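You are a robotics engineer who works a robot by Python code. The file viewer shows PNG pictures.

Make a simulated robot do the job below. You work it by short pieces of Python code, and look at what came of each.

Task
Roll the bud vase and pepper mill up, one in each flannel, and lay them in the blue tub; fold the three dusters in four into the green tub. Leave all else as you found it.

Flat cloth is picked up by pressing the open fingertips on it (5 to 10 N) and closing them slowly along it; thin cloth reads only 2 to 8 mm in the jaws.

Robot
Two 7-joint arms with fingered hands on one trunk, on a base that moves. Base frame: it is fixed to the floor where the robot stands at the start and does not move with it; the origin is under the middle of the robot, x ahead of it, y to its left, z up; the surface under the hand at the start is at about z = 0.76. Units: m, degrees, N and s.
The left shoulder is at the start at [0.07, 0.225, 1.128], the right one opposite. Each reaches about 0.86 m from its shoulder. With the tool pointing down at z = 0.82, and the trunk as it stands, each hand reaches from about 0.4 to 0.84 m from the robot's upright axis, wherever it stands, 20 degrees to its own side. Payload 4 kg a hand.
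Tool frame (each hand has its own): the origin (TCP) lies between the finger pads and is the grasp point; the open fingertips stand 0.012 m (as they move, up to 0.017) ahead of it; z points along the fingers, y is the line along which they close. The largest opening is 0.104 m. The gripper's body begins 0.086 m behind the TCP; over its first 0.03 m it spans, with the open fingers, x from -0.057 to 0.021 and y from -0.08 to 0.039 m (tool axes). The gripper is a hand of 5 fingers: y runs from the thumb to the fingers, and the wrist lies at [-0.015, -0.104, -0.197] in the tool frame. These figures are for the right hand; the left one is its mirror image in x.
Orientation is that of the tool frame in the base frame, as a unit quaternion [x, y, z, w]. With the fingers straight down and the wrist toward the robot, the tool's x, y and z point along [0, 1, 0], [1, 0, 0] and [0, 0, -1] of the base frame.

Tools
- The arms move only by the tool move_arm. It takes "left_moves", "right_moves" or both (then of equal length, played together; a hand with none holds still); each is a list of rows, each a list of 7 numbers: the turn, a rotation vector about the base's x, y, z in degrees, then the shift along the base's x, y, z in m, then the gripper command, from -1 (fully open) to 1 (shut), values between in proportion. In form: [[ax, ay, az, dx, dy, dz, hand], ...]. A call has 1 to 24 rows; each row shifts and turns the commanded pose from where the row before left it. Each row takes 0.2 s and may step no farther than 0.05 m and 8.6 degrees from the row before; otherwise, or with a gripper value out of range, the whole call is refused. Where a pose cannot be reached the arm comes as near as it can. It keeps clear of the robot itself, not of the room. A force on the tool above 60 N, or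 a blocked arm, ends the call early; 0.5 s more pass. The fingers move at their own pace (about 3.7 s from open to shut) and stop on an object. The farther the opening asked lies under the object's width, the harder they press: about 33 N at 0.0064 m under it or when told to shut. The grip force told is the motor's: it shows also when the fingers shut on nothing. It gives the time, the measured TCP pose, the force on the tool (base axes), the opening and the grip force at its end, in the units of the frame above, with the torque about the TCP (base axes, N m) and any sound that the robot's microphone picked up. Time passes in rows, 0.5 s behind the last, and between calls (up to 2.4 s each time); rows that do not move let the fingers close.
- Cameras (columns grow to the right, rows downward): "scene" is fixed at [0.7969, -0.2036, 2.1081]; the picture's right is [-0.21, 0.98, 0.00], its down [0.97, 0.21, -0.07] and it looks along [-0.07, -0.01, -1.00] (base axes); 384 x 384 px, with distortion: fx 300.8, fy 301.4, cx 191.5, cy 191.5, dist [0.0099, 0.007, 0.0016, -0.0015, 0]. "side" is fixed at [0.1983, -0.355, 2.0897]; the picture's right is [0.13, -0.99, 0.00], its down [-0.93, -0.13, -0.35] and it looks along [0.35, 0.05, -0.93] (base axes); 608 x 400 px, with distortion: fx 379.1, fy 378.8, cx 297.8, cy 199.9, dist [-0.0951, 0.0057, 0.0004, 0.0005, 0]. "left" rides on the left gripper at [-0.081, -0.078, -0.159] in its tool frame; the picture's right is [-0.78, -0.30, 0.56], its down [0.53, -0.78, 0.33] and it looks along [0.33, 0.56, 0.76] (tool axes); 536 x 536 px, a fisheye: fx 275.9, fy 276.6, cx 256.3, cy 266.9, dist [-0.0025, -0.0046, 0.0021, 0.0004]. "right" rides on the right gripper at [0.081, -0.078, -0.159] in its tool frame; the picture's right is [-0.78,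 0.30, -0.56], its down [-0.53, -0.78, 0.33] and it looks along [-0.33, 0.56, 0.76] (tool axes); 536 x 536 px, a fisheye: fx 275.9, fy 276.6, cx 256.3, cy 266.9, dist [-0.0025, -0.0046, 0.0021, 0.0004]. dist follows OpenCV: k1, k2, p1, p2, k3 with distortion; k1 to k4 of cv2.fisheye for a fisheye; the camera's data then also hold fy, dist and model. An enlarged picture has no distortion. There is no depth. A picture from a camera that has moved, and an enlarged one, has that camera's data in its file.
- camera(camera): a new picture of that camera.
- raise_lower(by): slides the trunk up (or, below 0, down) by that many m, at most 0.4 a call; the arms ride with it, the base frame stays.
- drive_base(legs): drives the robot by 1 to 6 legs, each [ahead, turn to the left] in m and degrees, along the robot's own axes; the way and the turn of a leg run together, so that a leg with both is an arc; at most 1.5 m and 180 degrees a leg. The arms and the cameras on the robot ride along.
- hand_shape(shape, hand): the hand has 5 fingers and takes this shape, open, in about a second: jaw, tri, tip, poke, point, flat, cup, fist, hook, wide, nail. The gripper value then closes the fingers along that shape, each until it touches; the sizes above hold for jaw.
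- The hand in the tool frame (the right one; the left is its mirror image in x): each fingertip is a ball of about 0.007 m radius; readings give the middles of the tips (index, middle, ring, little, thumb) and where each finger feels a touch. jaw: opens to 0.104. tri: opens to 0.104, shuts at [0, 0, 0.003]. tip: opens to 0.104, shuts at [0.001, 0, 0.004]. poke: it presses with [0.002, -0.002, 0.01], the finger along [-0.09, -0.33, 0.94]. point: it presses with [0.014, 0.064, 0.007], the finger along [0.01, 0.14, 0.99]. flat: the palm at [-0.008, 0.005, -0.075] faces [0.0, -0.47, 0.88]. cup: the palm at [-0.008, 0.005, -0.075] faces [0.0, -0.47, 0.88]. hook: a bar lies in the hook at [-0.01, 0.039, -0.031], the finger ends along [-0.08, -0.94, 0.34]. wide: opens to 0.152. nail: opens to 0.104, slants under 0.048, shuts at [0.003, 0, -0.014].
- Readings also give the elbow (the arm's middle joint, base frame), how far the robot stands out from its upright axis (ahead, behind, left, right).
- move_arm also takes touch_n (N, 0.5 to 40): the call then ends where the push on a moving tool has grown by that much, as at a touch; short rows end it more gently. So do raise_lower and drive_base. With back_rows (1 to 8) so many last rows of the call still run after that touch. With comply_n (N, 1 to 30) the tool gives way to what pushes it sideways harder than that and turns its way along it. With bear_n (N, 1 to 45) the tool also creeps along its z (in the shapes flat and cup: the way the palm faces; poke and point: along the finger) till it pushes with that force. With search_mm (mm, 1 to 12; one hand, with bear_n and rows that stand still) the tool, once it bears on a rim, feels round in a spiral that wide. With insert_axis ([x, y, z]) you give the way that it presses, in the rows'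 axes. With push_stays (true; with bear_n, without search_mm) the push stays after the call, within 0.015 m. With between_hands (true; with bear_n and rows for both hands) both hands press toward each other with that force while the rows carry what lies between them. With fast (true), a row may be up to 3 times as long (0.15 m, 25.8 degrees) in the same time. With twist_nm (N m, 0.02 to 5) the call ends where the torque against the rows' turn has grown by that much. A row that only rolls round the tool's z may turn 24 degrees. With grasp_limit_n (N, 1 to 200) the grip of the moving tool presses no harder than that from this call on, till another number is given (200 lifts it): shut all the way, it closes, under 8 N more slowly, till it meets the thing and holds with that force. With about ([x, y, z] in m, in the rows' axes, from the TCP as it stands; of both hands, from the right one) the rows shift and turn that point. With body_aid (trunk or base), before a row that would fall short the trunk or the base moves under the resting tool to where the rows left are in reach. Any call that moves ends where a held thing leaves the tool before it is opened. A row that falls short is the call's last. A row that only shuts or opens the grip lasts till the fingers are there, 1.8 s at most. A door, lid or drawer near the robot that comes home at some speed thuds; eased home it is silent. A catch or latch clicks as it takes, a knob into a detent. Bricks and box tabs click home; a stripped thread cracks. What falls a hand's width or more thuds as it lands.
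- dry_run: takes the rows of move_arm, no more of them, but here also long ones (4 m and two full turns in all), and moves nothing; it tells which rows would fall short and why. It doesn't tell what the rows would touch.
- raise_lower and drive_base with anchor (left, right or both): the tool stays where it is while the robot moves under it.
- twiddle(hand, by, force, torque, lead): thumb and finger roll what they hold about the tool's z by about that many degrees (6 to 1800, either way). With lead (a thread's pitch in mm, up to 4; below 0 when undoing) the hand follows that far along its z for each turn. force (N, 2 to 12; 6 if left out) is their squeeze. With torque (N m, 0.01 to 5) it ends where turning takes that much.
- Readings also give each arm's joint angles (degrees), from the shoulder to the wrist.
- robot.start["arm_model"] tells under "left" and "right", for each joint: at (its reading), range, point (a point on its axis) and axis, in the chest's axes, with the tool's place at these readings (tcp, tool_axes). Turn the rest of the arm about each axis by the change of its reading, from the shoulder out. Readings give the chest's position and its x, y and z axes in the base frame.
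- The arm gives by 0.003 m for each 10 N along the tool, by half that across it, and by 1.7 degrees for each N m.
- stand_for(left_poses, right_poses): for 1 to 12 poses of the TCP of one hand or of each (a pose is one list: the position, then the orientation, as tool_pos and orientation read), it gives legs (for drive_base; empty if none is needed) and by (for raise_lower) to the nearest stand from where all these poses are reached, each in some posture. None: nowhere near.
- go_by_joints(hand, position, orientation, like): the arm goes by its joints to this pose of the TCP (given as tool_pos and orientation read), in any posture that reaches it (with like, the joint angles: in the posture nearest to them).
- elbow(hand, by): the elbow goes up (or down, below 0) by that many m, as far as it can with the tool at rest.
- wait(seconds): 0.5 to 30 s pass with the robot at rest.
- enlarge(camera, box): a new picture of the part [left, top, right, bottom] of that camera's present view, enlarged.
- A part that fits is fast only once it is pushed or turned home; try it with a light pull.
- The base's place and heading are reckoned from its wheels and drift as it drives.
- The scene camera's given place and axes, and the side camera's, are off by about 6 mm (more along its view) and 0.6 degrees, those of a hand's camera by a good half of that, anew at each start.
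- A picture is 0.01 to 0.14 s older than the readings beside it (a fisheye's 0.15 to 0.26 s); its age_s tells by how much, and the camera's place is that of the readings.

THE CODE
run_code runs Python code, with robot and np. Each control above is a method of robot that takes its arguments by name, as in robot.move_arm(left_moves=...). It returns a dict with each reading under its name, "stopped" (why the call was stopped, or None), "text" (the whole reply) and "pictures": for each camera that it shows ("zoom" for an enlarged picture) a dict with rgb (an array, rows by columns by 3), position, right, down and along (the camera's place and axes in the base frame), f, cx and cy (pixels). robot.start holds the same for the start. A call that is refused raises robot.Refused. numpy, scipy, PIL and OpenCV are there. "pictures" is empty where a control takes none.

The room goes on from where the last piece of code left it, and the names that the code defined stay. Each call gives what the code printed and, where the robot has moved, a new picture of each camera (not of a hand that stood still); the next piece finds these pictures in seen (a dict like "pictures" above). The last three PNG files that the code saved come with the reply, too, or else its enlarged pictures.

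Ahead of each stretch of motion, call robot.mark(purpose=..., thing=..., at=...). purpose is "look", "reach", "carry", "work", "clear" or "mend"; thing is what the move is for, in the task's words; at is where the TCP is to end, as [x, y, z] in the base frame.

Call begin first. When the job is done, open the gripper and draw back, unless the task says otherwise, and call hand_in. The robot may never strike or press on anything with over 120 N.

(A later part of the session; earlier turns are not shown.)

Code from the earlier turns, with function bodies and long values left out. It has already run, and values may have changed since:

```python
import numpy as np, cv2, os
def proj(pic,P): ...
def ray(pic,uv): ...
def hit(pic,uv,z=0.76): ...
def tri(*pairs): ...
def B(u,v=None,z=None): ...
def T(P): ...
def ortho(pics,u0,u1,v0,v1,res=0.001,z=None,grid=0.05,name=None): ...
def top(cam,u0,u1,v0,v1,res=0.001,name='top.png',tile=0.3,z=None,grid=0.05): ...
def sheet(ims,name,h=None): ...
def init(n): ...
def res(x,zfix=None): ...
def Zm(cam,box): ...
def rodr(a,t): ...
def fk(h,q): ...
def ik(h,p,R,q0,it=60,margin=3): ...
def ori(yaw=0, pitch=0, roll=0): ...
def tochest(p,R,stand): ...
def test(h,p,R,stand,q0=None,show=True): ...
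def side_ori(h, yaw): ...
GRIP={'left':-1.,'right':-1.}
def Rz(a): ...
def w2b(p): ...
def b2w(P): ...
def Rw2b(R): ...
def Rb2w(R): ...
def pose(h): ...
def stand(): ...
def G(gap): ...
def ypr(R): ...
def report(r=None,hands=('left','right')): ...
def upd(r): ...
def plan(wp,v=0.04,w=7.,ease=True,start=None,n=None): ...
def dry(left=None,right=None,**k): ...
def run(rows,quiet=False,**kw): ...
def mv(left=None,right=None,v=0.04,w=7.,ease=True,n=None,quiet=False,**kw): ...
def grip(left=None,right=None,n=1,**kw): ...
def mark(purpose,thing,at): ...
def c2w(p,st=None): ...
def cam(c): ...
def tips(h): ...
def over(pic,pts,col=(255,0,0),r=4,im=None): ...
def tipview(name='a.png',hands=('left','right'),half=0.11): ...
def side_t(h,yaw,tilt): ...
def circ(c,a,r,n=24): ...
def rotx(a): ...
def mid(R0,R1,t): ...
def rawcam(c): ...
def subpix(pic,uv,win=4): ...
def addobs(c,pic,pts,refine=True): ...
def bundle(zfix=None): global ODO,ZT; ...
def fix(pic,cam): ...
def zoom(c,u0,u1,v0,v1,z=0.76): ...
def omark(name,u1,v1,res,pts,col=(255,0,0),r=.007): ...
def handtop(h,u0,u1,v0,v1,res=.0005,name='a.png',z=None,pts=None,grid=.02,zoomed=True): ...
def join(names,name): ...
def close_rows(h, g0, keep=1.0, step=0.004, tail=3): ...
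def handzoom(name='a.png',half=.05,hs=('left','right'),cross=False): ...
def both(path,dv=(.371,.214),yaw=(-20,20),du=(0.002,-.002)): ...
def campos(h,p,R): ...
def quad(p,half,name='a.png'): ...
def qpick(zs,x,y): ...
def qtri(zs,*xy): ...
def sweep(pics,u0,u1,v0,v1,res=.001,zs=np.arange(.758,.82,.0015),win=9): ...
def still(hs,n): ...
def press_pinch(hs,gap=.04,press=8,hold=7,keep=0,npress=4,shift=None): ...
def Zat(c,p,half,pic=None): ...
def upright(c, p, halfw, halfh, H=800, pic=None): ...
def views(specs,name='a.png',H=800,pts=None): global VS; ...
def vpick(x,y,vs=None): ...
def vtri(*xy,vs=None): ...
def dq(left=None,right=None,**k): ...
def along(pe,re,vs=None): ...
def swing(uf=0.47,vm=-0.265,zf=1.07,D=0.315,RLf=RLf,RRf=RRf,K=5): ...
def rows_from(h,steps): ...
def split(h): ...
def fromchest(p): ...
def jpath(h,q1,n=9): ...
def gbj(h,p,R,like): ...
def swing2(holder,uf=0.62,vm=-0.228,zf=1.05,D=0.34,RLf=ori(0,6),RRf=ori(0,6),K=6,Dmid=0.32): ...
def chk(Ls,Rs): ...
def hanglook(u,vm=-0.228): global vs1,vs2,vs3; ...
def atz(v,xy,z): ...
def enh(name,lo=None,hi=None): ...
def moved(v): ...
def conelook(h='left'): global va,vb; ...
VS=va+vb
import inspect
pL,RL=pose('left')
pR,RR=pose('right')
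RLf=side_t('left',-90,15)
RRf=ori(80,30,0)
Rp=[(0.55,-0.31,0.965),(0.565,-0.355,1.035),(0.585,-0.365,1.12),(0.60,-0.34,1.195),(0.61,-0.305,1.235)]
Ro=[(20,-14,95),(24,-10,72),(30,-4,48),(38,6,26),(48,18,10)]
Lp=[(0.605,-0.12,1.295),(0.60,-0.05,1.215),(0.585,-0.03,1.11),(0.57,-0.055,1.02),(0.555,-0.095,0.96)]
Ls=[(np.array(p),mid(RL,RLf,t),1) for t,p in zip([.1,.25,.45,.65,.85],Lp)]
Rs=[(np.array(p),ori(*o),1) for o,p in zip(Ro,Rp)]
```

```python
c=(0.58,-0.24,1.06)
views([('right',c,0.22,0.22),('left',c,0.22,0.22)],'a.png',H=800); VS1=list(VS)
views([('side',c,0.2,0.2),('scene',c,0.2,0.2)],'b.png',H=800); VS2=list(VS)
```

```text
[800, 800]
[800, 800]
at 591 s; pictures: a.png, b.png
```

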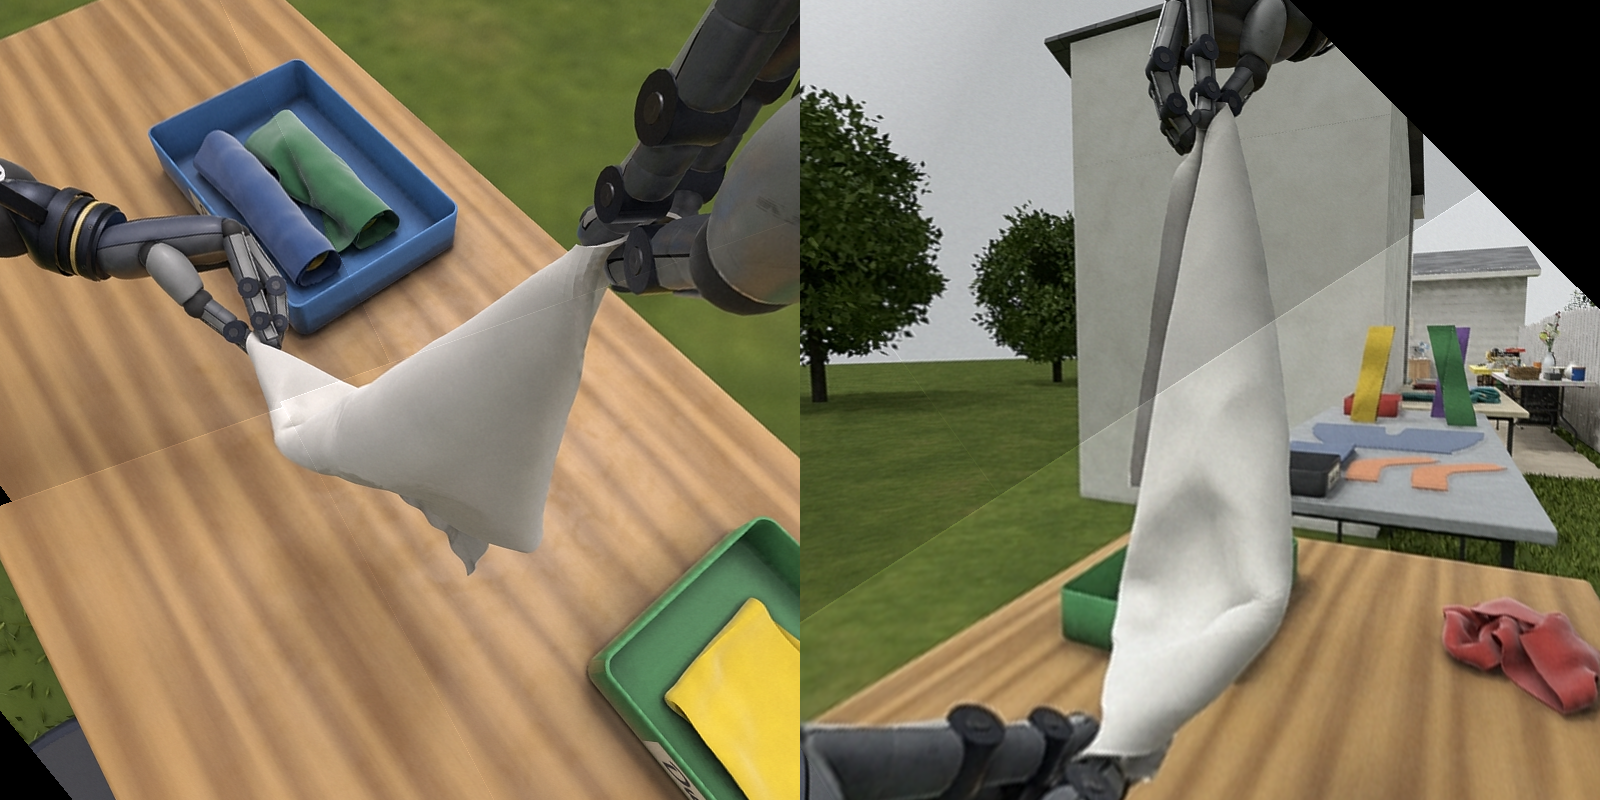

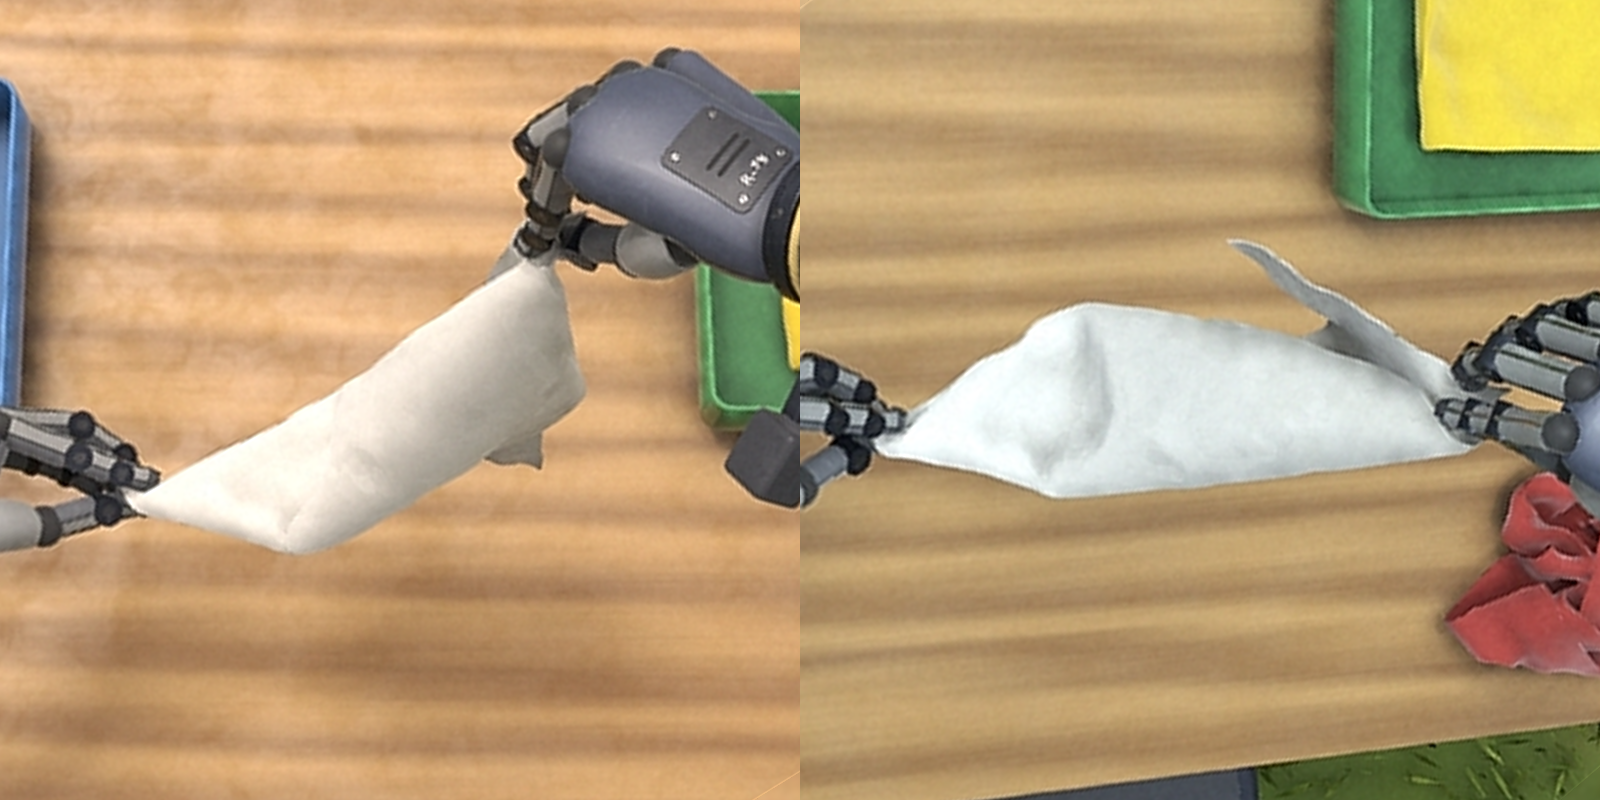

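```python
print(vtri((535,550),(800+585,397),vs=[VS1[0],VS2[0]]))
print(vtri((470,575),(800+540,470),vs=[VS1[0],VS2[0]]))
print(vtri((331,487),(1230,240),vs=[VS1[1],VS2[1]]))
print(vtri((278,450),(800+290,552),vs=[VS1[0],VS2[0]]))
print(pose('right')[0],pose('left')[0])
for yaw in (0,-20,-40,-55):
  for pit in (20,40,60):
    print(yaw,pit,end=' '); test('right',np.array((0.66,-0.30,1.27)),ori(yaw,pit,0),stand(),np.array([134,27,-129,88,-26,27,162.]))
```

```text
[ 0.6044 -0.3402  0.9812] [0.0036 0.0036]
[ 0.6044 -0.3402  0.9812]
[ 0.586  -0.3197  0.8755] [0.0019 0.0019]
[ 0.586  -0.3197  0.8755]
[ 0.65   -0.2794  0.9934] [0.0002 0.0002]
[ 0.65   -0.2794  0.9934]
[ 0.5196 -0.18    0.9603] [0.001 0.001]
[ 0.5196 -0.18    0.9603]
[ 0.6097 -0.3046  1.2348] [ 0.5549 -0.0946  0.9601]
0 20 right [ 0.66 -0.3   1.27] err 0.485 mar 3 [ 167.  -20. -144.   98.   31.   17.  169.] elbow [ 0.15 -0.1   1.52] wrist [0.38 0.06 1.38]
0 40 right [ 0.66 -0.3   1.27] err 0.000 mar 35 [114.  20. -96.  99.  35. -80.  89.] elbow [ 0.36 -0.32  1.35] wrist [ 0.45 -0.02  1.35]
0 60 right [ 0.66 -0.3   1.27] err 0.000 mar 28 [101.  21. -94. 106.   3. -87.  93.] elbow [ 0.38 -0.33  1.29] wrist [ 0.43 -0.02  1.28]
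-20 20 right [ 0.66 -0.3   1.27] err 0.634 mar 3 [ 167.  -20. -144.   98.   36.   27.  169.] elbow [ 0.15 -0.1   1.52] wrist [0.38 0.06 1.38]
-20 40 right [ 0.66 -0.3   1.27] err 0.000 mar 21 [ 121.    6. -106.   87.   45.  -94.  100.] elbow [ 0.36 -0.24  1.39] wrist [0.45 0.05 1.35]
-20 60 right [ 0.66 -0.3   1.27] err 0.000 mar 10 [ 113.    6. -107.   93.   19. -105.  103.] elbow [ 0.38 -0.24  1.35] wrist [0.44 0.06 1.28]
-40 20 right [ 0.66 -0.3   1.27] err 0.770 mar 3 [ 167.  -20. -144.   99.   37.   34.  169.] elbow [ 0.15 -0.1   1.52] wrist [0.38 0.06 1.38]
-40 40 right [ 0.66 -0.3   1.27] err 0.000 mar 10 [ 122.   -8. -112.   68.   56. -105.  104.] elbow [ 0.35 -0.16  1.39] wrist [0.49 0.12 1.35]
-40 60 right [ 0.66 -0.3   1.27] err 0.007 mar 3 [ 117.  -11. -117.   73.   38. -112.  108.] elbow [ 0.36 -0.15  1.37] wrist [0.48 0.13 1.28]
-55 20 right [ 0.66 -0.3   1.27] err 0.867 mar 3 [ 167.  -20. -144.   98.   37.   39.  169.] elbow [ 0.15 -0.1   1.52] wrist [0.38 0.06 1.38]
-55 40 right [ 0.66 -0.3   1.27] err 0.892 mar 3 [ 167.  -20. -144.  105.   43.   30.  169.] elbow [ 0.15 -0.1   1.52] wrist [0.37 0.05 1.35]
-55 60 right [ 0.66 -0.3   1.27] err 0.039 mar 3 [ 114.  -20. -123.   50.   44. -112.  102.] elbow [ 0.35 -0.1   1.34] wrist [0.53 0.15 1.28]
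at 591 s; pictures: none, as the robot has not moved
```

```python
pR=pose('right')[0]; pL=pose('left')[0]
views([('right',pR+[0,0,-0.02],0.045,0.045),('left',pR+[0,0,-0.04],0.08,0.08)],'a.png',H=800)
views([('left',pL+[0,-0.03,0.01],0.07,0.07),('right',(0.58,-0.27,0.94),0.14,0.14)],'b.png',H=800)
```

```text
[800, 800]
[800, 800]
at 591 s; pictures: a.png, b.png
```

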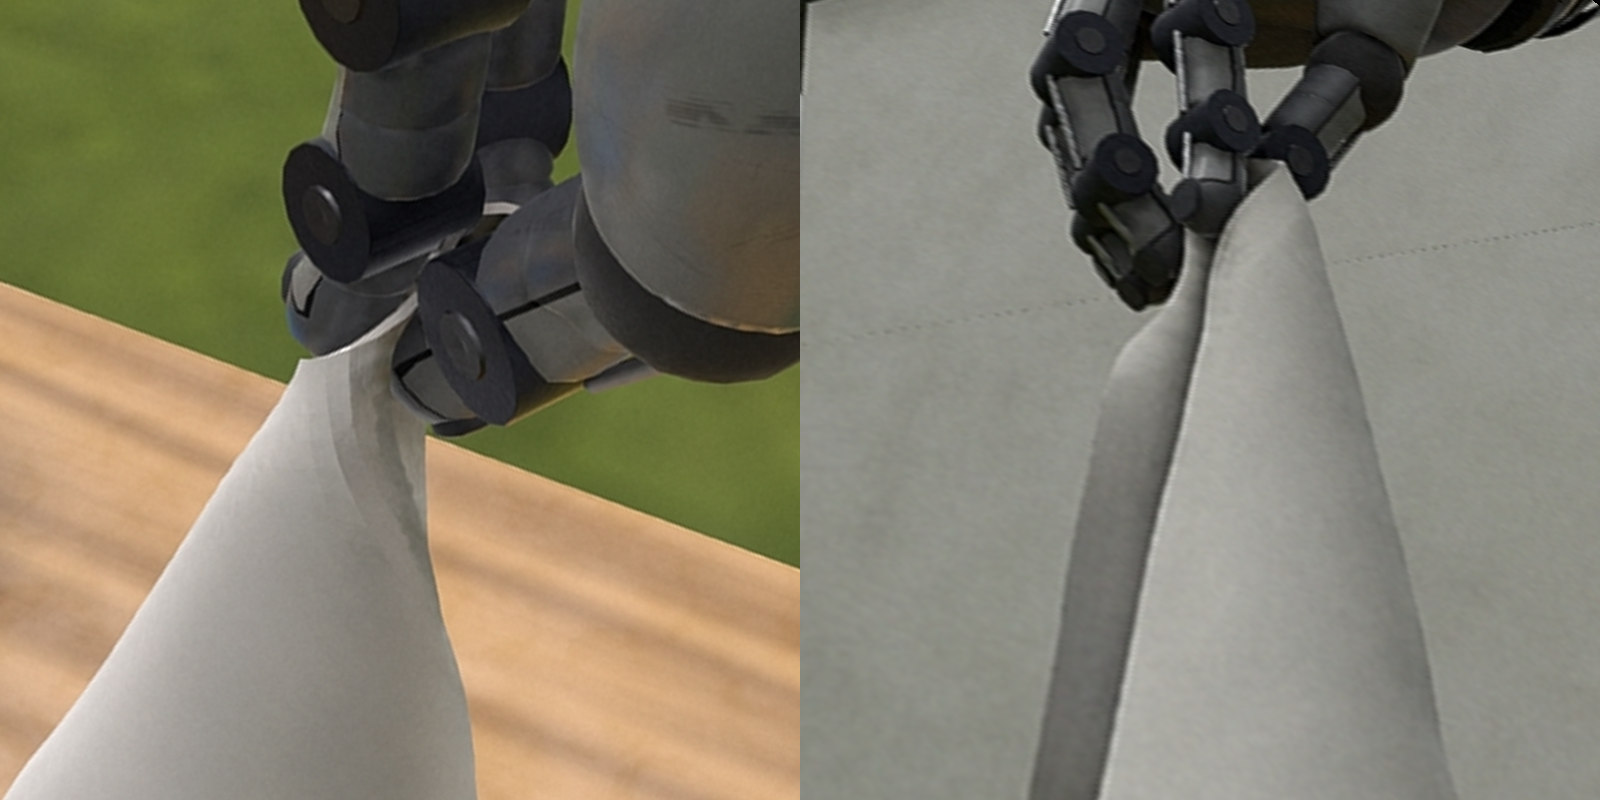

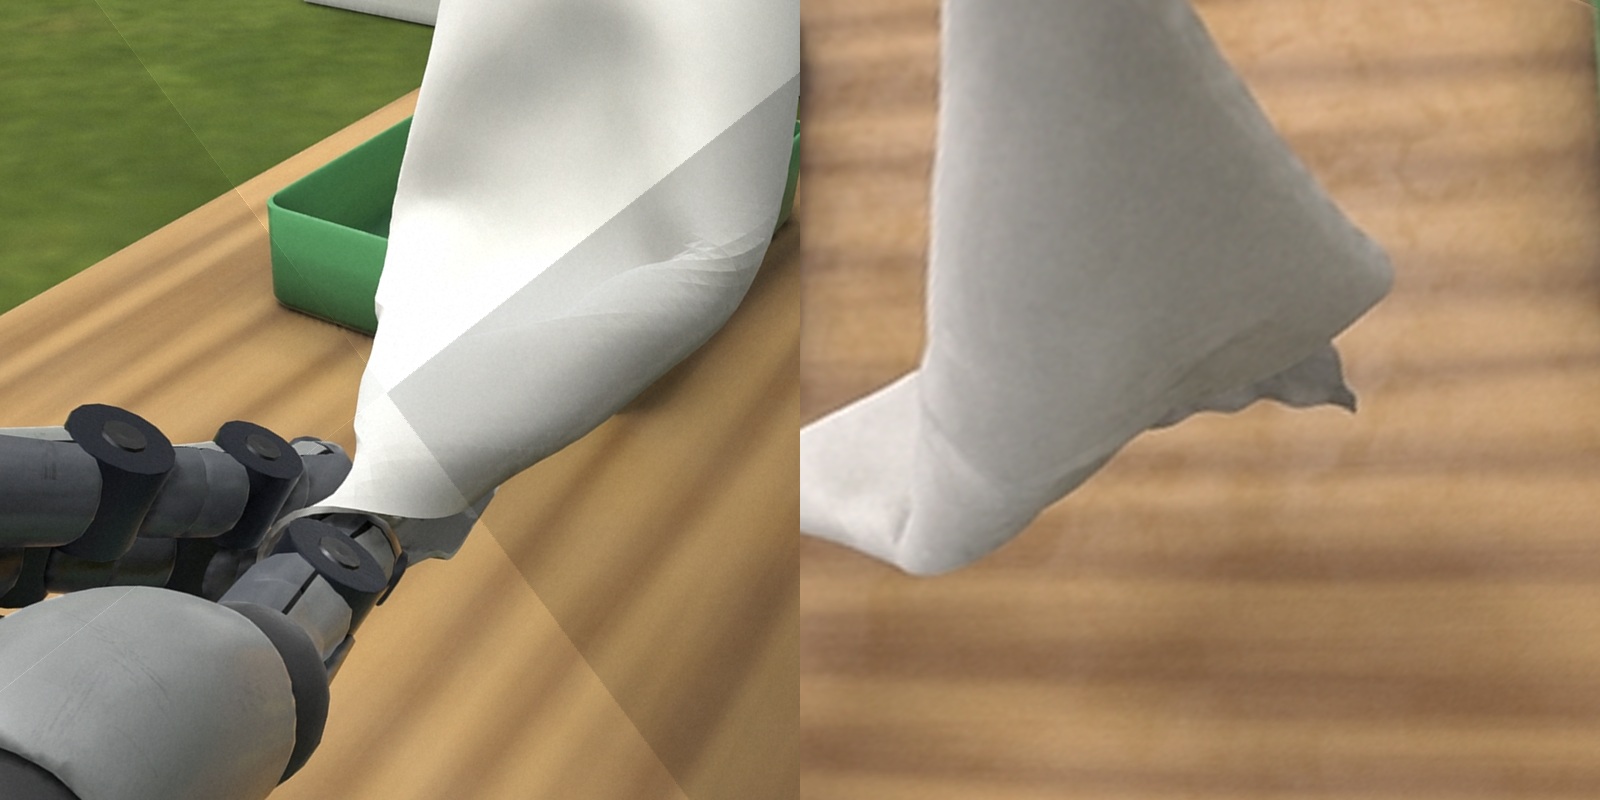

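```python
mark('clear','white duster',(0.53,-0.06,0.935))
pL,RL=pose('left'); pR,RR=pose('right')
r=mv(left=[(pL+[0.003,-0.02,-0.012],RL,G(0.018)),(pL+[0.003,-0.03,-0.018],RL,G(0.03))],right=[(pR+[0,0.003,0.003],RR,1),(pR+[0,0.005,0.005],RR,1)],n=6,quiet=True)
r=mv(left=[(np.array((0.535,-0.085,0.935)),mid(RL,RLf,0.7),G(0.03)),(np.array((0.52,-0.06,0.935)),RLf,G(0.03))],right=[(np.array((0.607,-0.29,1.24)),ori(66,24,5),1),(np.array((0.605,-0.28,1.24)),ori(85,30,0),1)],w=4.5)
```

```text
left p [ 0.52   -0.0598  0.9353] ypr [ -0.3  -0.2 -75. ] F [-3.   1.8 -1.9] gap 0.0304 gf 0.2 q [ 12.  56. -28.  89. 141. -38. -12.] elb [0.12 0.19 1.04]
right p [ 0.6042 -0.2802  1.2399] ypr [85.1 30.  -0.4] F [-2.2 -0.2 -0.4] gap 0.0000 gf 11.9 q [ 110.   30. -100.   73.  -20.   48.  120.] elb [ 0.37 -0.67  1.33]
  > left joints allow a turn about the tool's z of: [90.0, -160.0]
  > right joints allow a turn about the tool's z of: [60.0, -60.0]
at 595 s; pictures: scene, right, left, side
```

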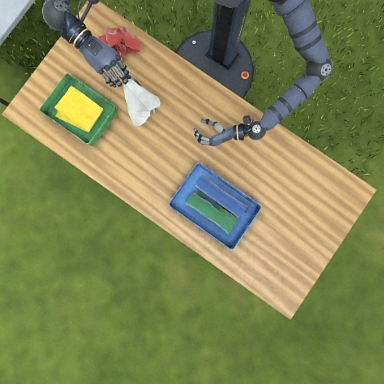

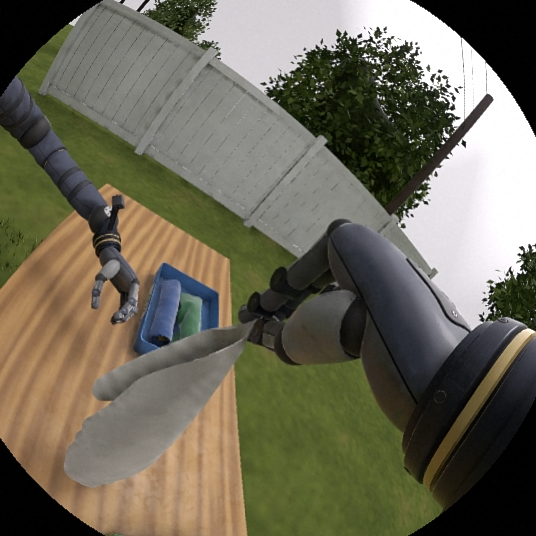

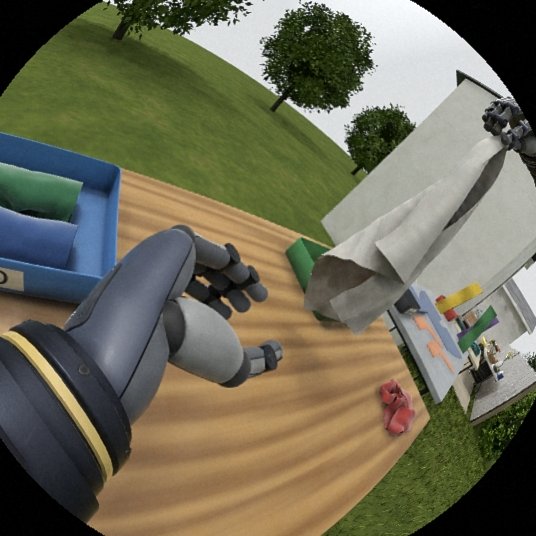

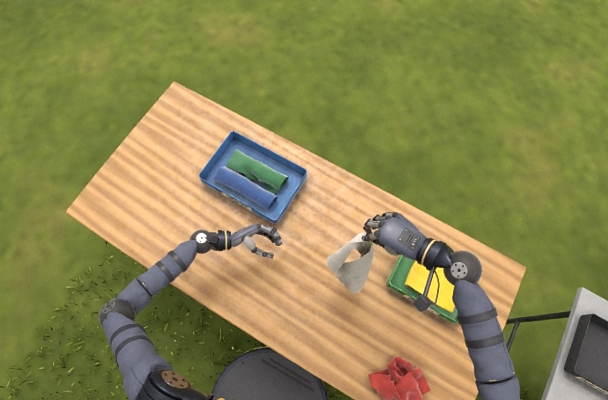

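```python
c=(0.59,-0.27,0.98)
views([('left',c,0.16,0.24),('right',c,0.16,0.16),],'a.png',H=900); VS1=list(VS)
views([('side',c,0.16,0.16),('scene',c,0.16,0.16)],'b.png',H=800); VS2=list(VS)
```

```text
[600, 900]
[799, 800]
at 601 s; pictures: a.png, b.png
```

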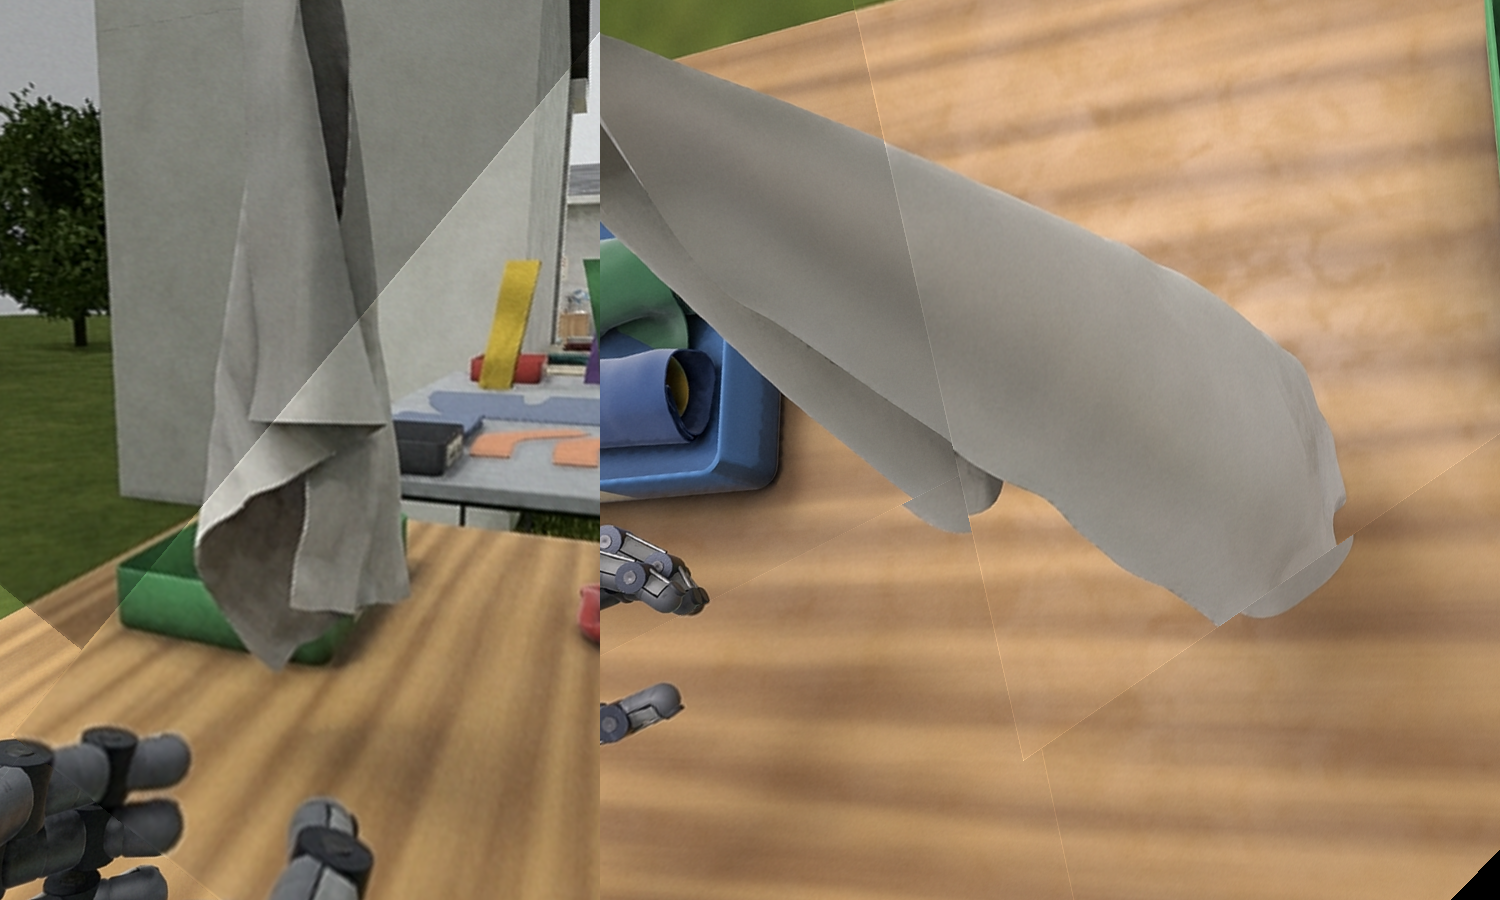

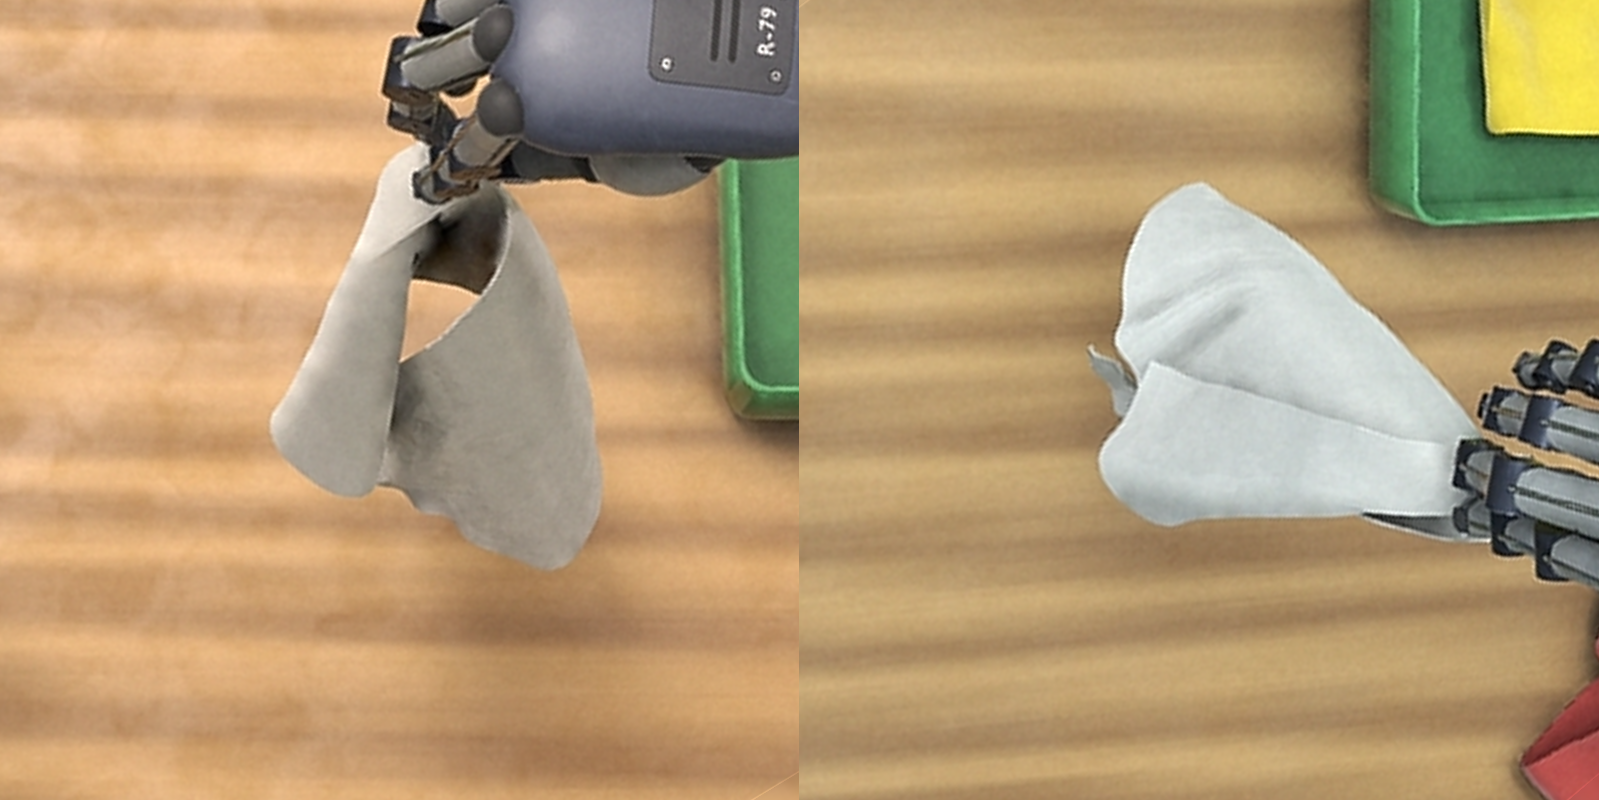

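```python
p3=vtri((290,608),(600+1090-799,345),vs=[VS1[0],VS2[1]])
views([('left',p3+[-0.02,-0.01,0.02],0.07,0.07),('scene',p3+[-0.02,-0.02,0],0.07,0.07)],'a.png',H=700); VA=list(VS)
views([('right',p3+[-0.02,-0.02,0.02],0.08,0.08),('side',p3+[-0.02,-0.02,0.02],0.08,0.08)],'b.png',H=700); VB=list(VS)
```

```text
[ 0.5945 -0.2543  0.8931] [0.0055 0.0055]
[700, 700]
[700, 700]
at 601 s; pictures: a.png, b.png
```

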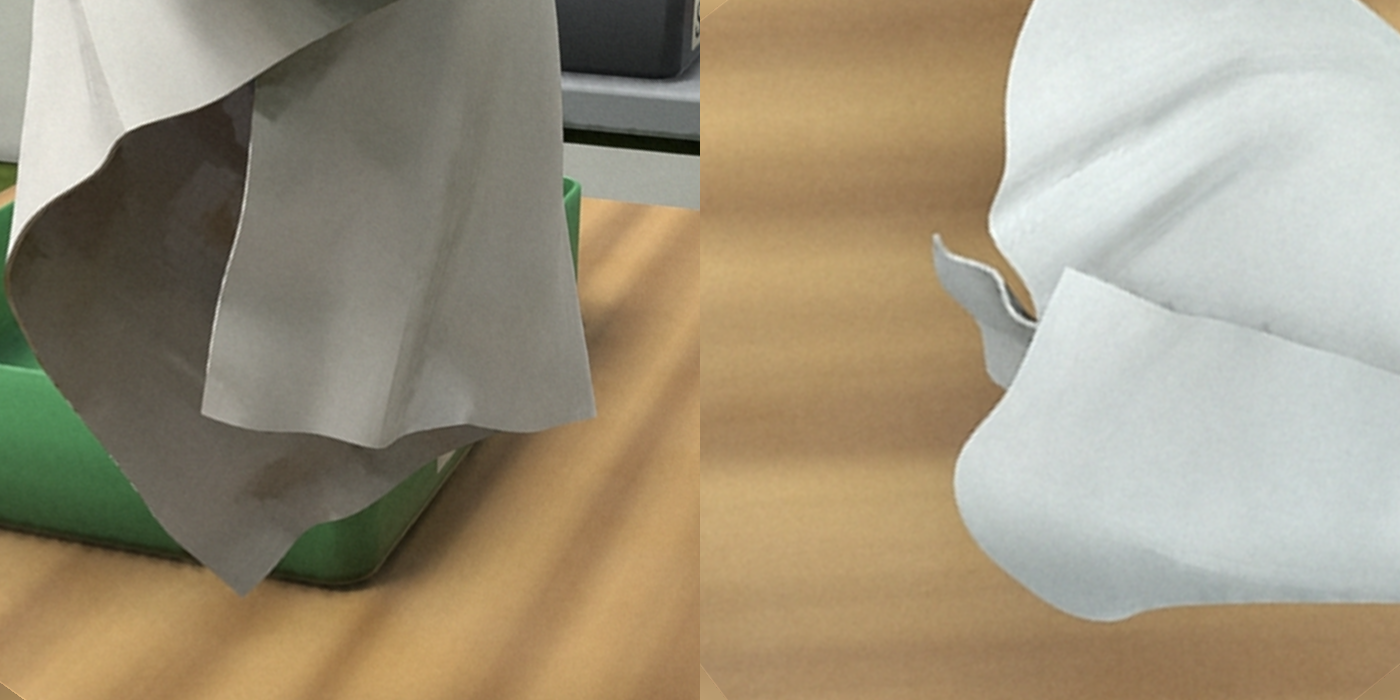

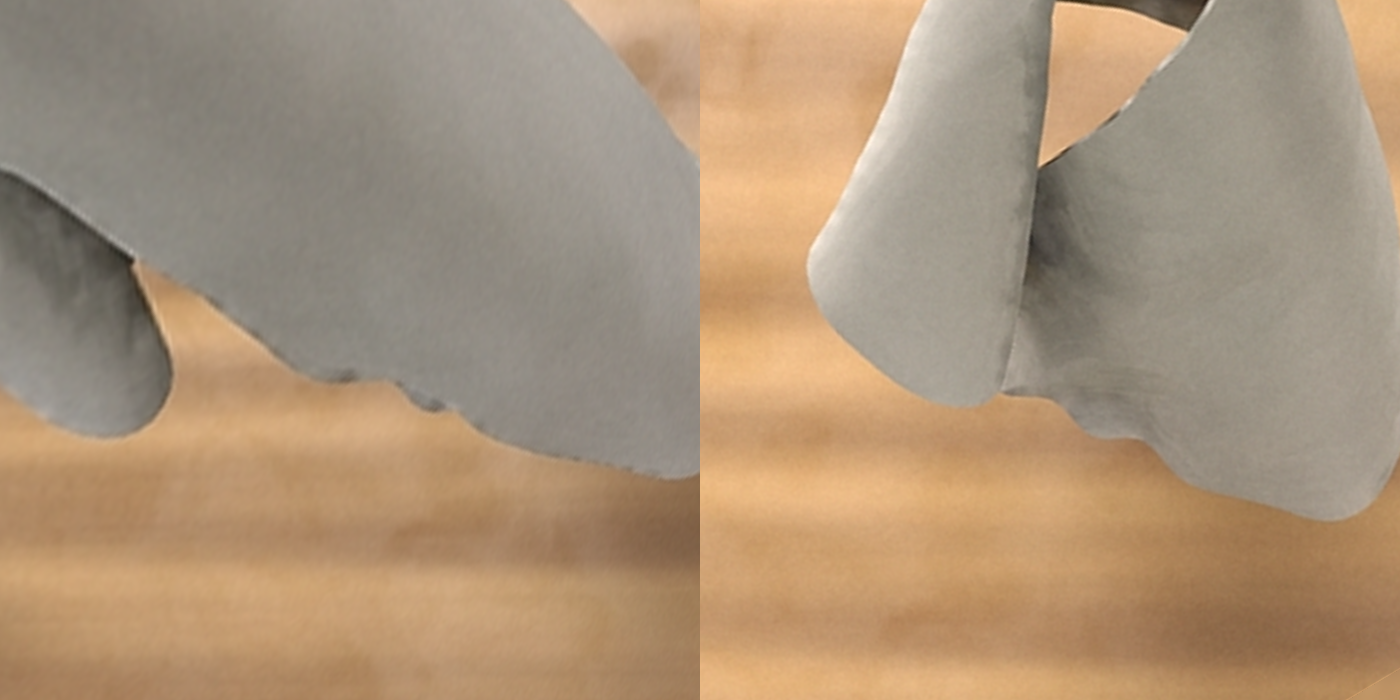

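```python
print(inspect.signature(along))
VS=VA
tip=vtri((202,412),(936,234),vs=VA)
print('C2',vtri((250,420),(600+1153-799,362),vs=[VS1[0],VS2[1]]))
print('short edge'); 
try:
    along([(260,428),(310,432),(378,447),(430,426)],[(936,234),(933,270),(950,297),(980,320),(988,370),(1005,388)])
    print('long'); along([(207,370),(215,320),(232,255),(246,180)],[(936,234),(945,252),(990,268),(1005,290),(1010,315),(1035,326)])
except Exception as e: print(e)
print(vtri((595,416),(700+1330-700,520),vs=[VA[0],VB[1]]))
print(vtri((378,447),(1115,438),vs=[VA[0],VB[1]]))
```

```text
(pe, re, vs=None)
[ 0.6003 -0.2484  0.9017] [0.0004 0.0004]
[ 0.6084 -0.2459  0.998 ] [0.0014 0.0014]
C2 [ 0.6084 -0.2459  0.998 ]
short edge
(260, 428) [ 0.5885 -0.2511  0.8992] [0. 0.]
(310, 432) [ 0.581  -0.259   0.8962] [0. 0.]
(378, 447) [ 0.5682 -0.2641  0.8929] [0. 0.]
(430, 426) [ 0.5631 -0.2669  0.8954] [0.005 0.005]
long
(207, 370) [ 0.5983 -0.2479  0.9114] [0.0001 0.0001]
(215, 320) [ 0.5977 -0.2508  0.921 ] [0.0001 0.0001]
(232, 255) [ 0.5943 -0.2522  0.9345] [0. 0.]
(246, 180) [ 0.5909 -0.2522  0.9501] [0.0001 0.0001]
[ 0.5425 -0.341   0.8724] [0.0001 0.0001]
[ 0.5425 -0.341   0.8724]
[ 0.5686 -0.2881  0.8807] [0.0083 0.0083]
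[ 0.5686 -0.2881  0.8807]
at 601 s; pictures: none, as the robot has not moved
```

```python
pR=pose('right')[0]
for yaw in (105,115,125):
    test('right',pR+[-0.02,0.0,0.0],ori(yaw,30,0),stand(),np.array([110,30,-100,73,-20,48,120.]))
for yaw in (-100,-110,-120):
  for t in (0,-10):
    test('left',np.array((0.555,-0.26,0.915)),side_t('left',yaw,t),stand(),np.array([12,56,-28,89,141,-38,-12.]))
```

```text
right [ 0.584 -0.28   1.24 ] err 0.000 mar 40 [102.  22. -88.  57. -22.  75. 110.] elbow [ 0.38 -0.33  1.29] wrist [ 0.63 -0.17  1.36]
right [ 0.584 -0.28   1.24 ] err 0.000 mar 25 [101.  13. -87.  41. -21.  90. 103.] elbow [ 0.39 -0.28  1.29] wrist [ 0.67 -0.16  1.36]
right [ 0.584 -0.28   1.24 ] err 0.018 mar 3 [101.  -4. -85.   8. -23. 112.  93.] elbow [ 0.39 -0.18  1.3 ] wrist [ 0.69 -0.14  1.36]
left [ 0.555 -0.26   0.915] err 0.000 mar 36 [ 17.  13. -14.  75. 107. -55.  -1.] elbow [0.18 0.29 0.92] wrist [0.49 0.25 0.9 ]
left [ 0.555 -0.26   0.915] err 0.000 mar 30 [ 16.   7.  -7.  68. 111. -62.  -5.] elbow [0.18 0.26 0.92] wrist [0.49 0.24 0.87]
left [ 0.555 -0.26   0.915] err 0.000 mar 35 [ 24.  12. -15.  65. 109. -67.  -4.] elbow [0.22 0.29 0.94] wrist [0.53 0.25 0.9 ]
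left [ 0.555 -0.26   0.915] err 0.000 mar 30 [ 24.   7.  -9.  57. 112. -73.  -7.] elbow [0.22 0.26 0.94] wrist [0.52 0.25 0.87]
left [ 0.555 -0.26   0.915] err 0.000 mar 34 [ 33.  11. -18.  51. 111. -78.  -9.] elbow [0.26 0.28 0.97] wrist [0.56 0.25 0.9 ]
left [ 0.555 -0.26   0.915] err 0.000 mar 30 [ 34.   7. -13.  42. 113. -84. -10.] elbow [0.27 0.26 0.97] wrist [0.56 0.25 0.87]
at 601 s; pictures: none, as the robot has not moved
```

```python
mark('reach','white duster',(0.547,-0.268,0.918))
Rg=side_t('left',-112,0)
r=mv(left=[(np.array((0.555,-0.13,0.925)),side_t('left',-103,6),G(0.032)),(np.array((0.567,-0.205,0.918)),Rg,G(0.032))],right=[(np.array((0.59,-0.28,1.24)),ori(99,30,0),1),(np.array((0.575,-0.28,1.24)),ori(112,30,0),1)],v=0.025,w=3.5)
```

```text
left p [ 0.5664 -0.2049  0.9186] ypr [-21.6   0.1 -90.1] F [-4.7  0.8  0.9] gap 0.0319 gf 0.0 q [ 34.  27. -39.  57. 138. -64. -15.] elb [0.25 0.06 0.99]
right p [ 0.5752 -0.2796  1.2405] ypr [112.   30.3   0. ] F [-1.   0.7 -1.2] gap 0.0000 gf 12.4 q [104.  18. -93.  50. -15.  83. 104.] elb [ 0.4  -0.61  1.3 ]
  > left joints allow a turn about the tool's z of: [30.0, -110.0]
  > right joints allow a turn about the tool's z of: [80.0, -20.0]
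at 604 s; pictures: scene, right, left, side
```

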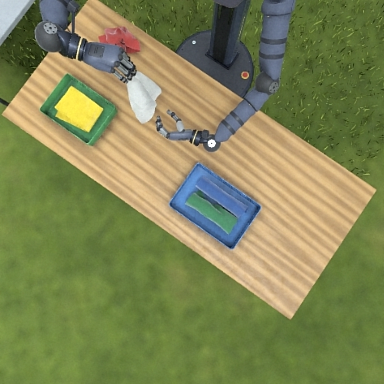

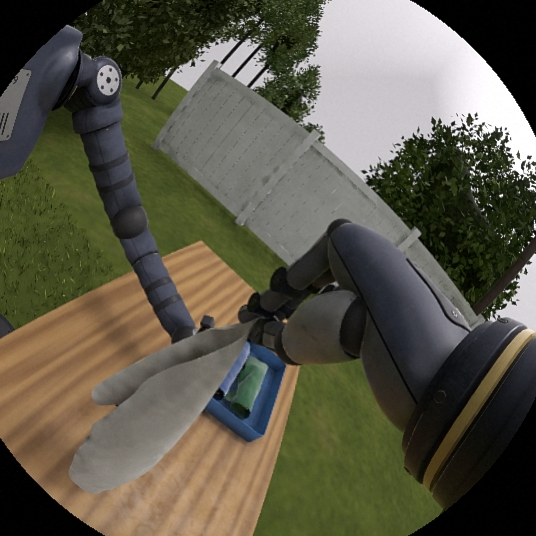

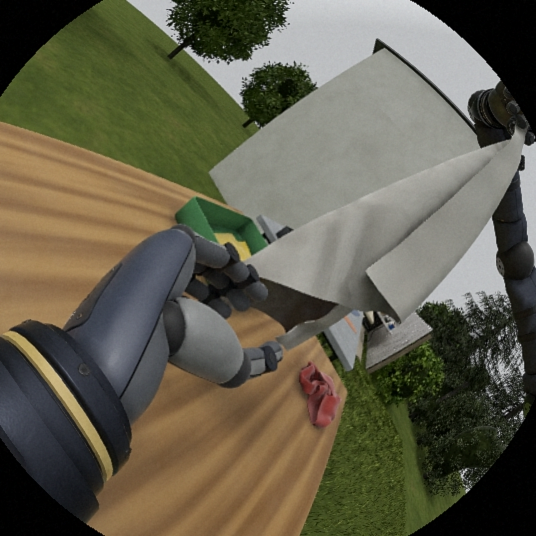

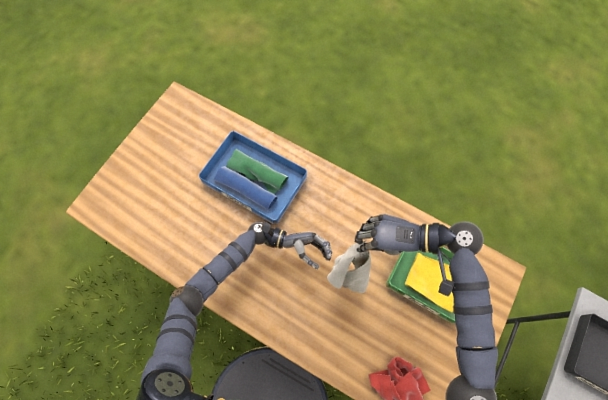

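```python
p3=np.array((0.557,-0.253,0.902))
views([('left',p3+[0,0,0.02],0.07,0.07),('scene',p3+[0,0,0],0.07,0.07)],'a.png',H=700); VA=list(VS)
views([('right',p3+[0,0,0.0],0.08,0.08),('side',p3+[0,0,0.0],0.08,0.08)],'b.png',H=700); VB=list(VS)
```

```text
[700, 700]
[700, 700]
at 607 s; pictures: a.png, b.png
```

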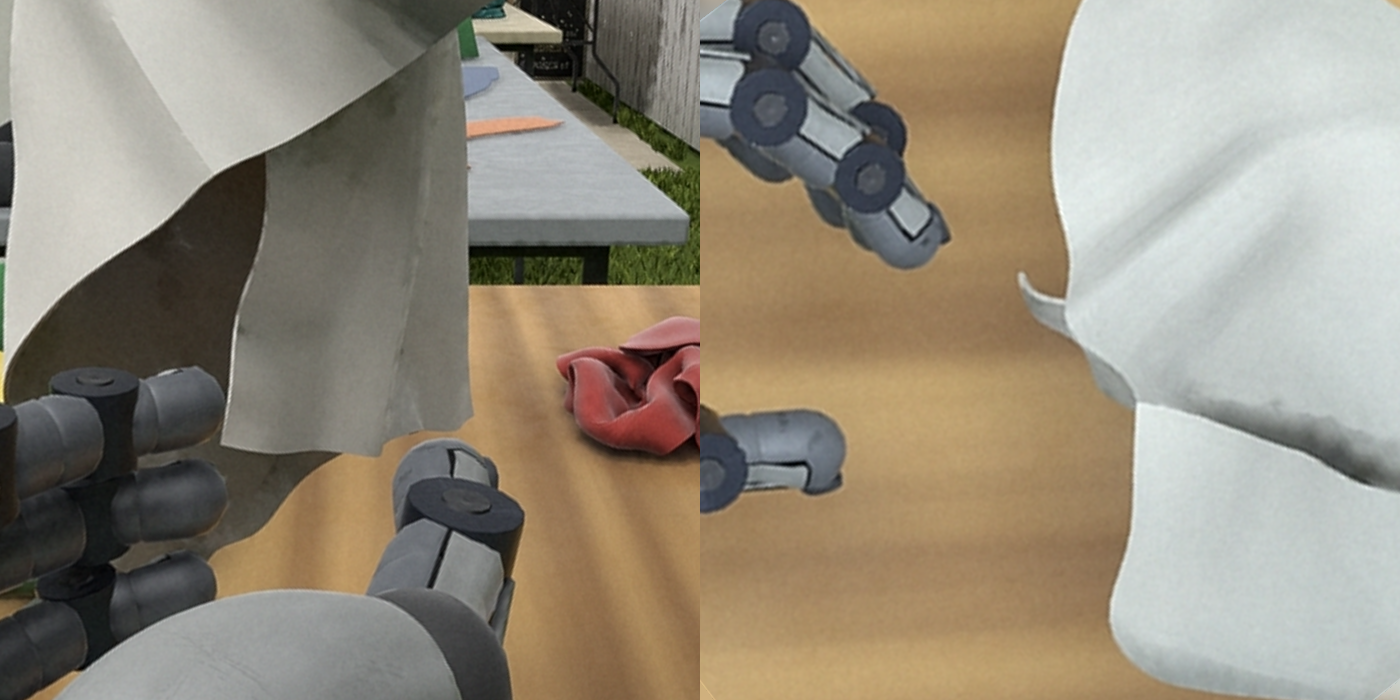

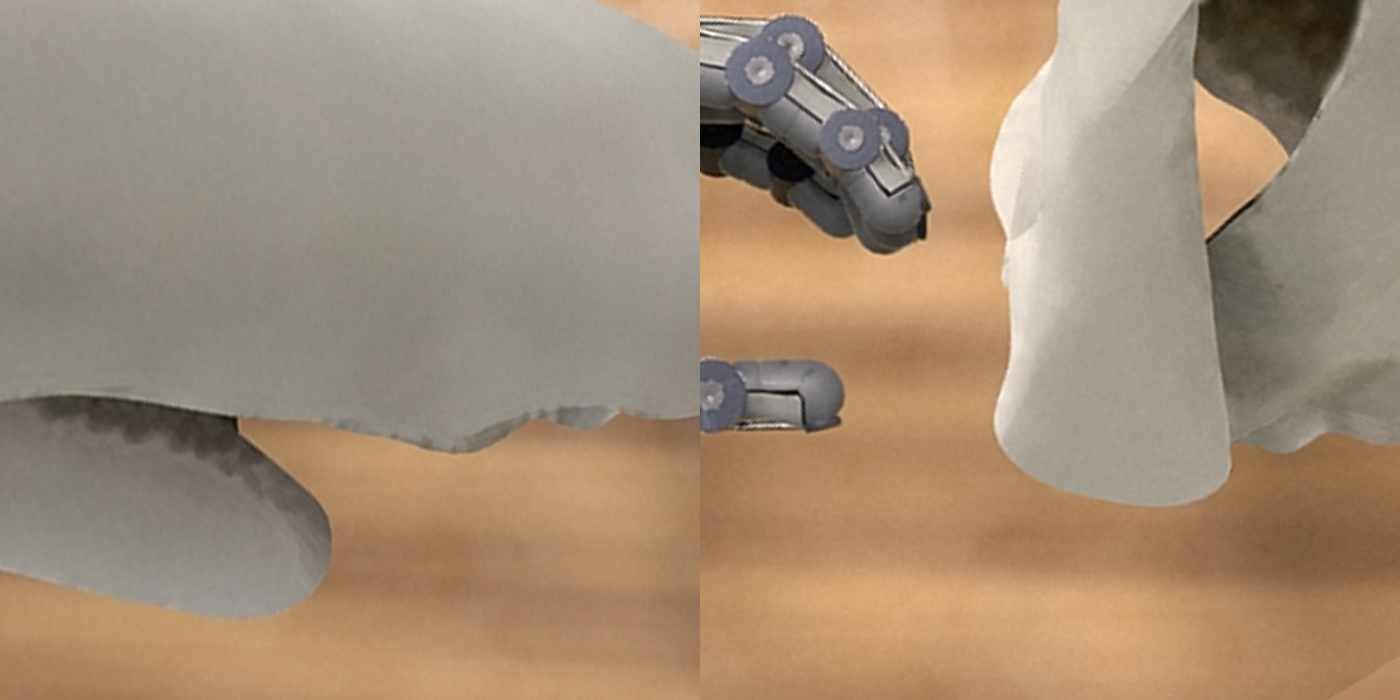

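```python
VS=VA
tip=vtri((221,445),(1022,272),vs=VA)
along([(280,453),(330,452),(378,457)],[(1022,272),(1020,295),(1035,318),(1065,335),(1085,355),(1100,385),(1135,406)])
along([(228,390),(236,330)],[(1022,272),(1030,290),(1050,298),(1067,302),(1100,310)])
print('outer edge'); along([(210,178),(130,245),(60,300)],[(1137,402),(1075,335),(1067,300),(1070,270),(1053,170),(1058,90),(1085,0)])
pL,RL=pose('left')
print('tip in tool',RL.T@(tip-pL))
print('index',vtri((205,400),(910,240),vs=VA), tips('left'))
```

```text
[ 0.5782 -0.2447  0.9063] [0.0043 0.0043]
(280, 453) [ 0.5709 -0.2471  0.9019] [0. 0.]
(330, 452) [ 0.561  -0.2543  0.8991] [0.0001 0.0001]
(378, 457) [ 0.5511 -0.2643  0.8935] [0.0001 0.0001]
(228, 390) [ 0.5783 -0.2418  0.9182] [0.002 0.002]
(236, 330) [ 0.5781 -0.239   0.9306] [0. 0.]
outer edge
(210, 178) [ 0.5818 -0.2393  0.9593] [0.0001 0.0001]
(130, 245) [ 0.5976 -0.2409  0.9463] [0.0003 0.0003]
(60, 300) [ 0.6121 -0.2446  0.9346] [0. 0.]
tip in tool [0.0125 0.0256 0.0326]
[ 0.5832 -0.2185  0.924 ] [0.0018 0.0018]
index [ 0.5832 -0.2185  0.924 ] [[ 0.5867 -0.2174  0.925 ]
 [ 0.5866 -0.2173  0.9081]
 [ 0.5886 -0.2138  0.8902]
 [ 0.595  -0.2037  0.8753]
 [ 0.5429 -0.1986  0.9188]]
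at 607 s; pictures: none, as the robot has not moved
```

```python
Rg=side_t('left',-119,0)
g=np.array((0.568,-0.250,0.916))
mark('reach','white duster',g)
r=mv(left=[(g-0.03*Rg[:,2],Rg,G(0.032)),(g,Rg,G(0.032))],v=0.012,w=3)
views([('left',g+[0,0,0.0],0.06,0.06),('scene',g,0.07,0.07)],'a.png',H=700); VA=list(VS)
```

```text
left p [ 0.5689 -0.2503  0.9156] ypr [-29.2  -0.2 -89.9] F [-4.3  1.9 -0.7] gap 0.0319 gf 0.1 q [ 40.  19. -42.  47. 135. -71. -16.] elb [0.28 0.02 1.  ]
  > left joints allow a turn about the tool's z of: [20.0, -100.0]
[700, 700]
at 610 s; pictures: scene, left, side, a.png
```

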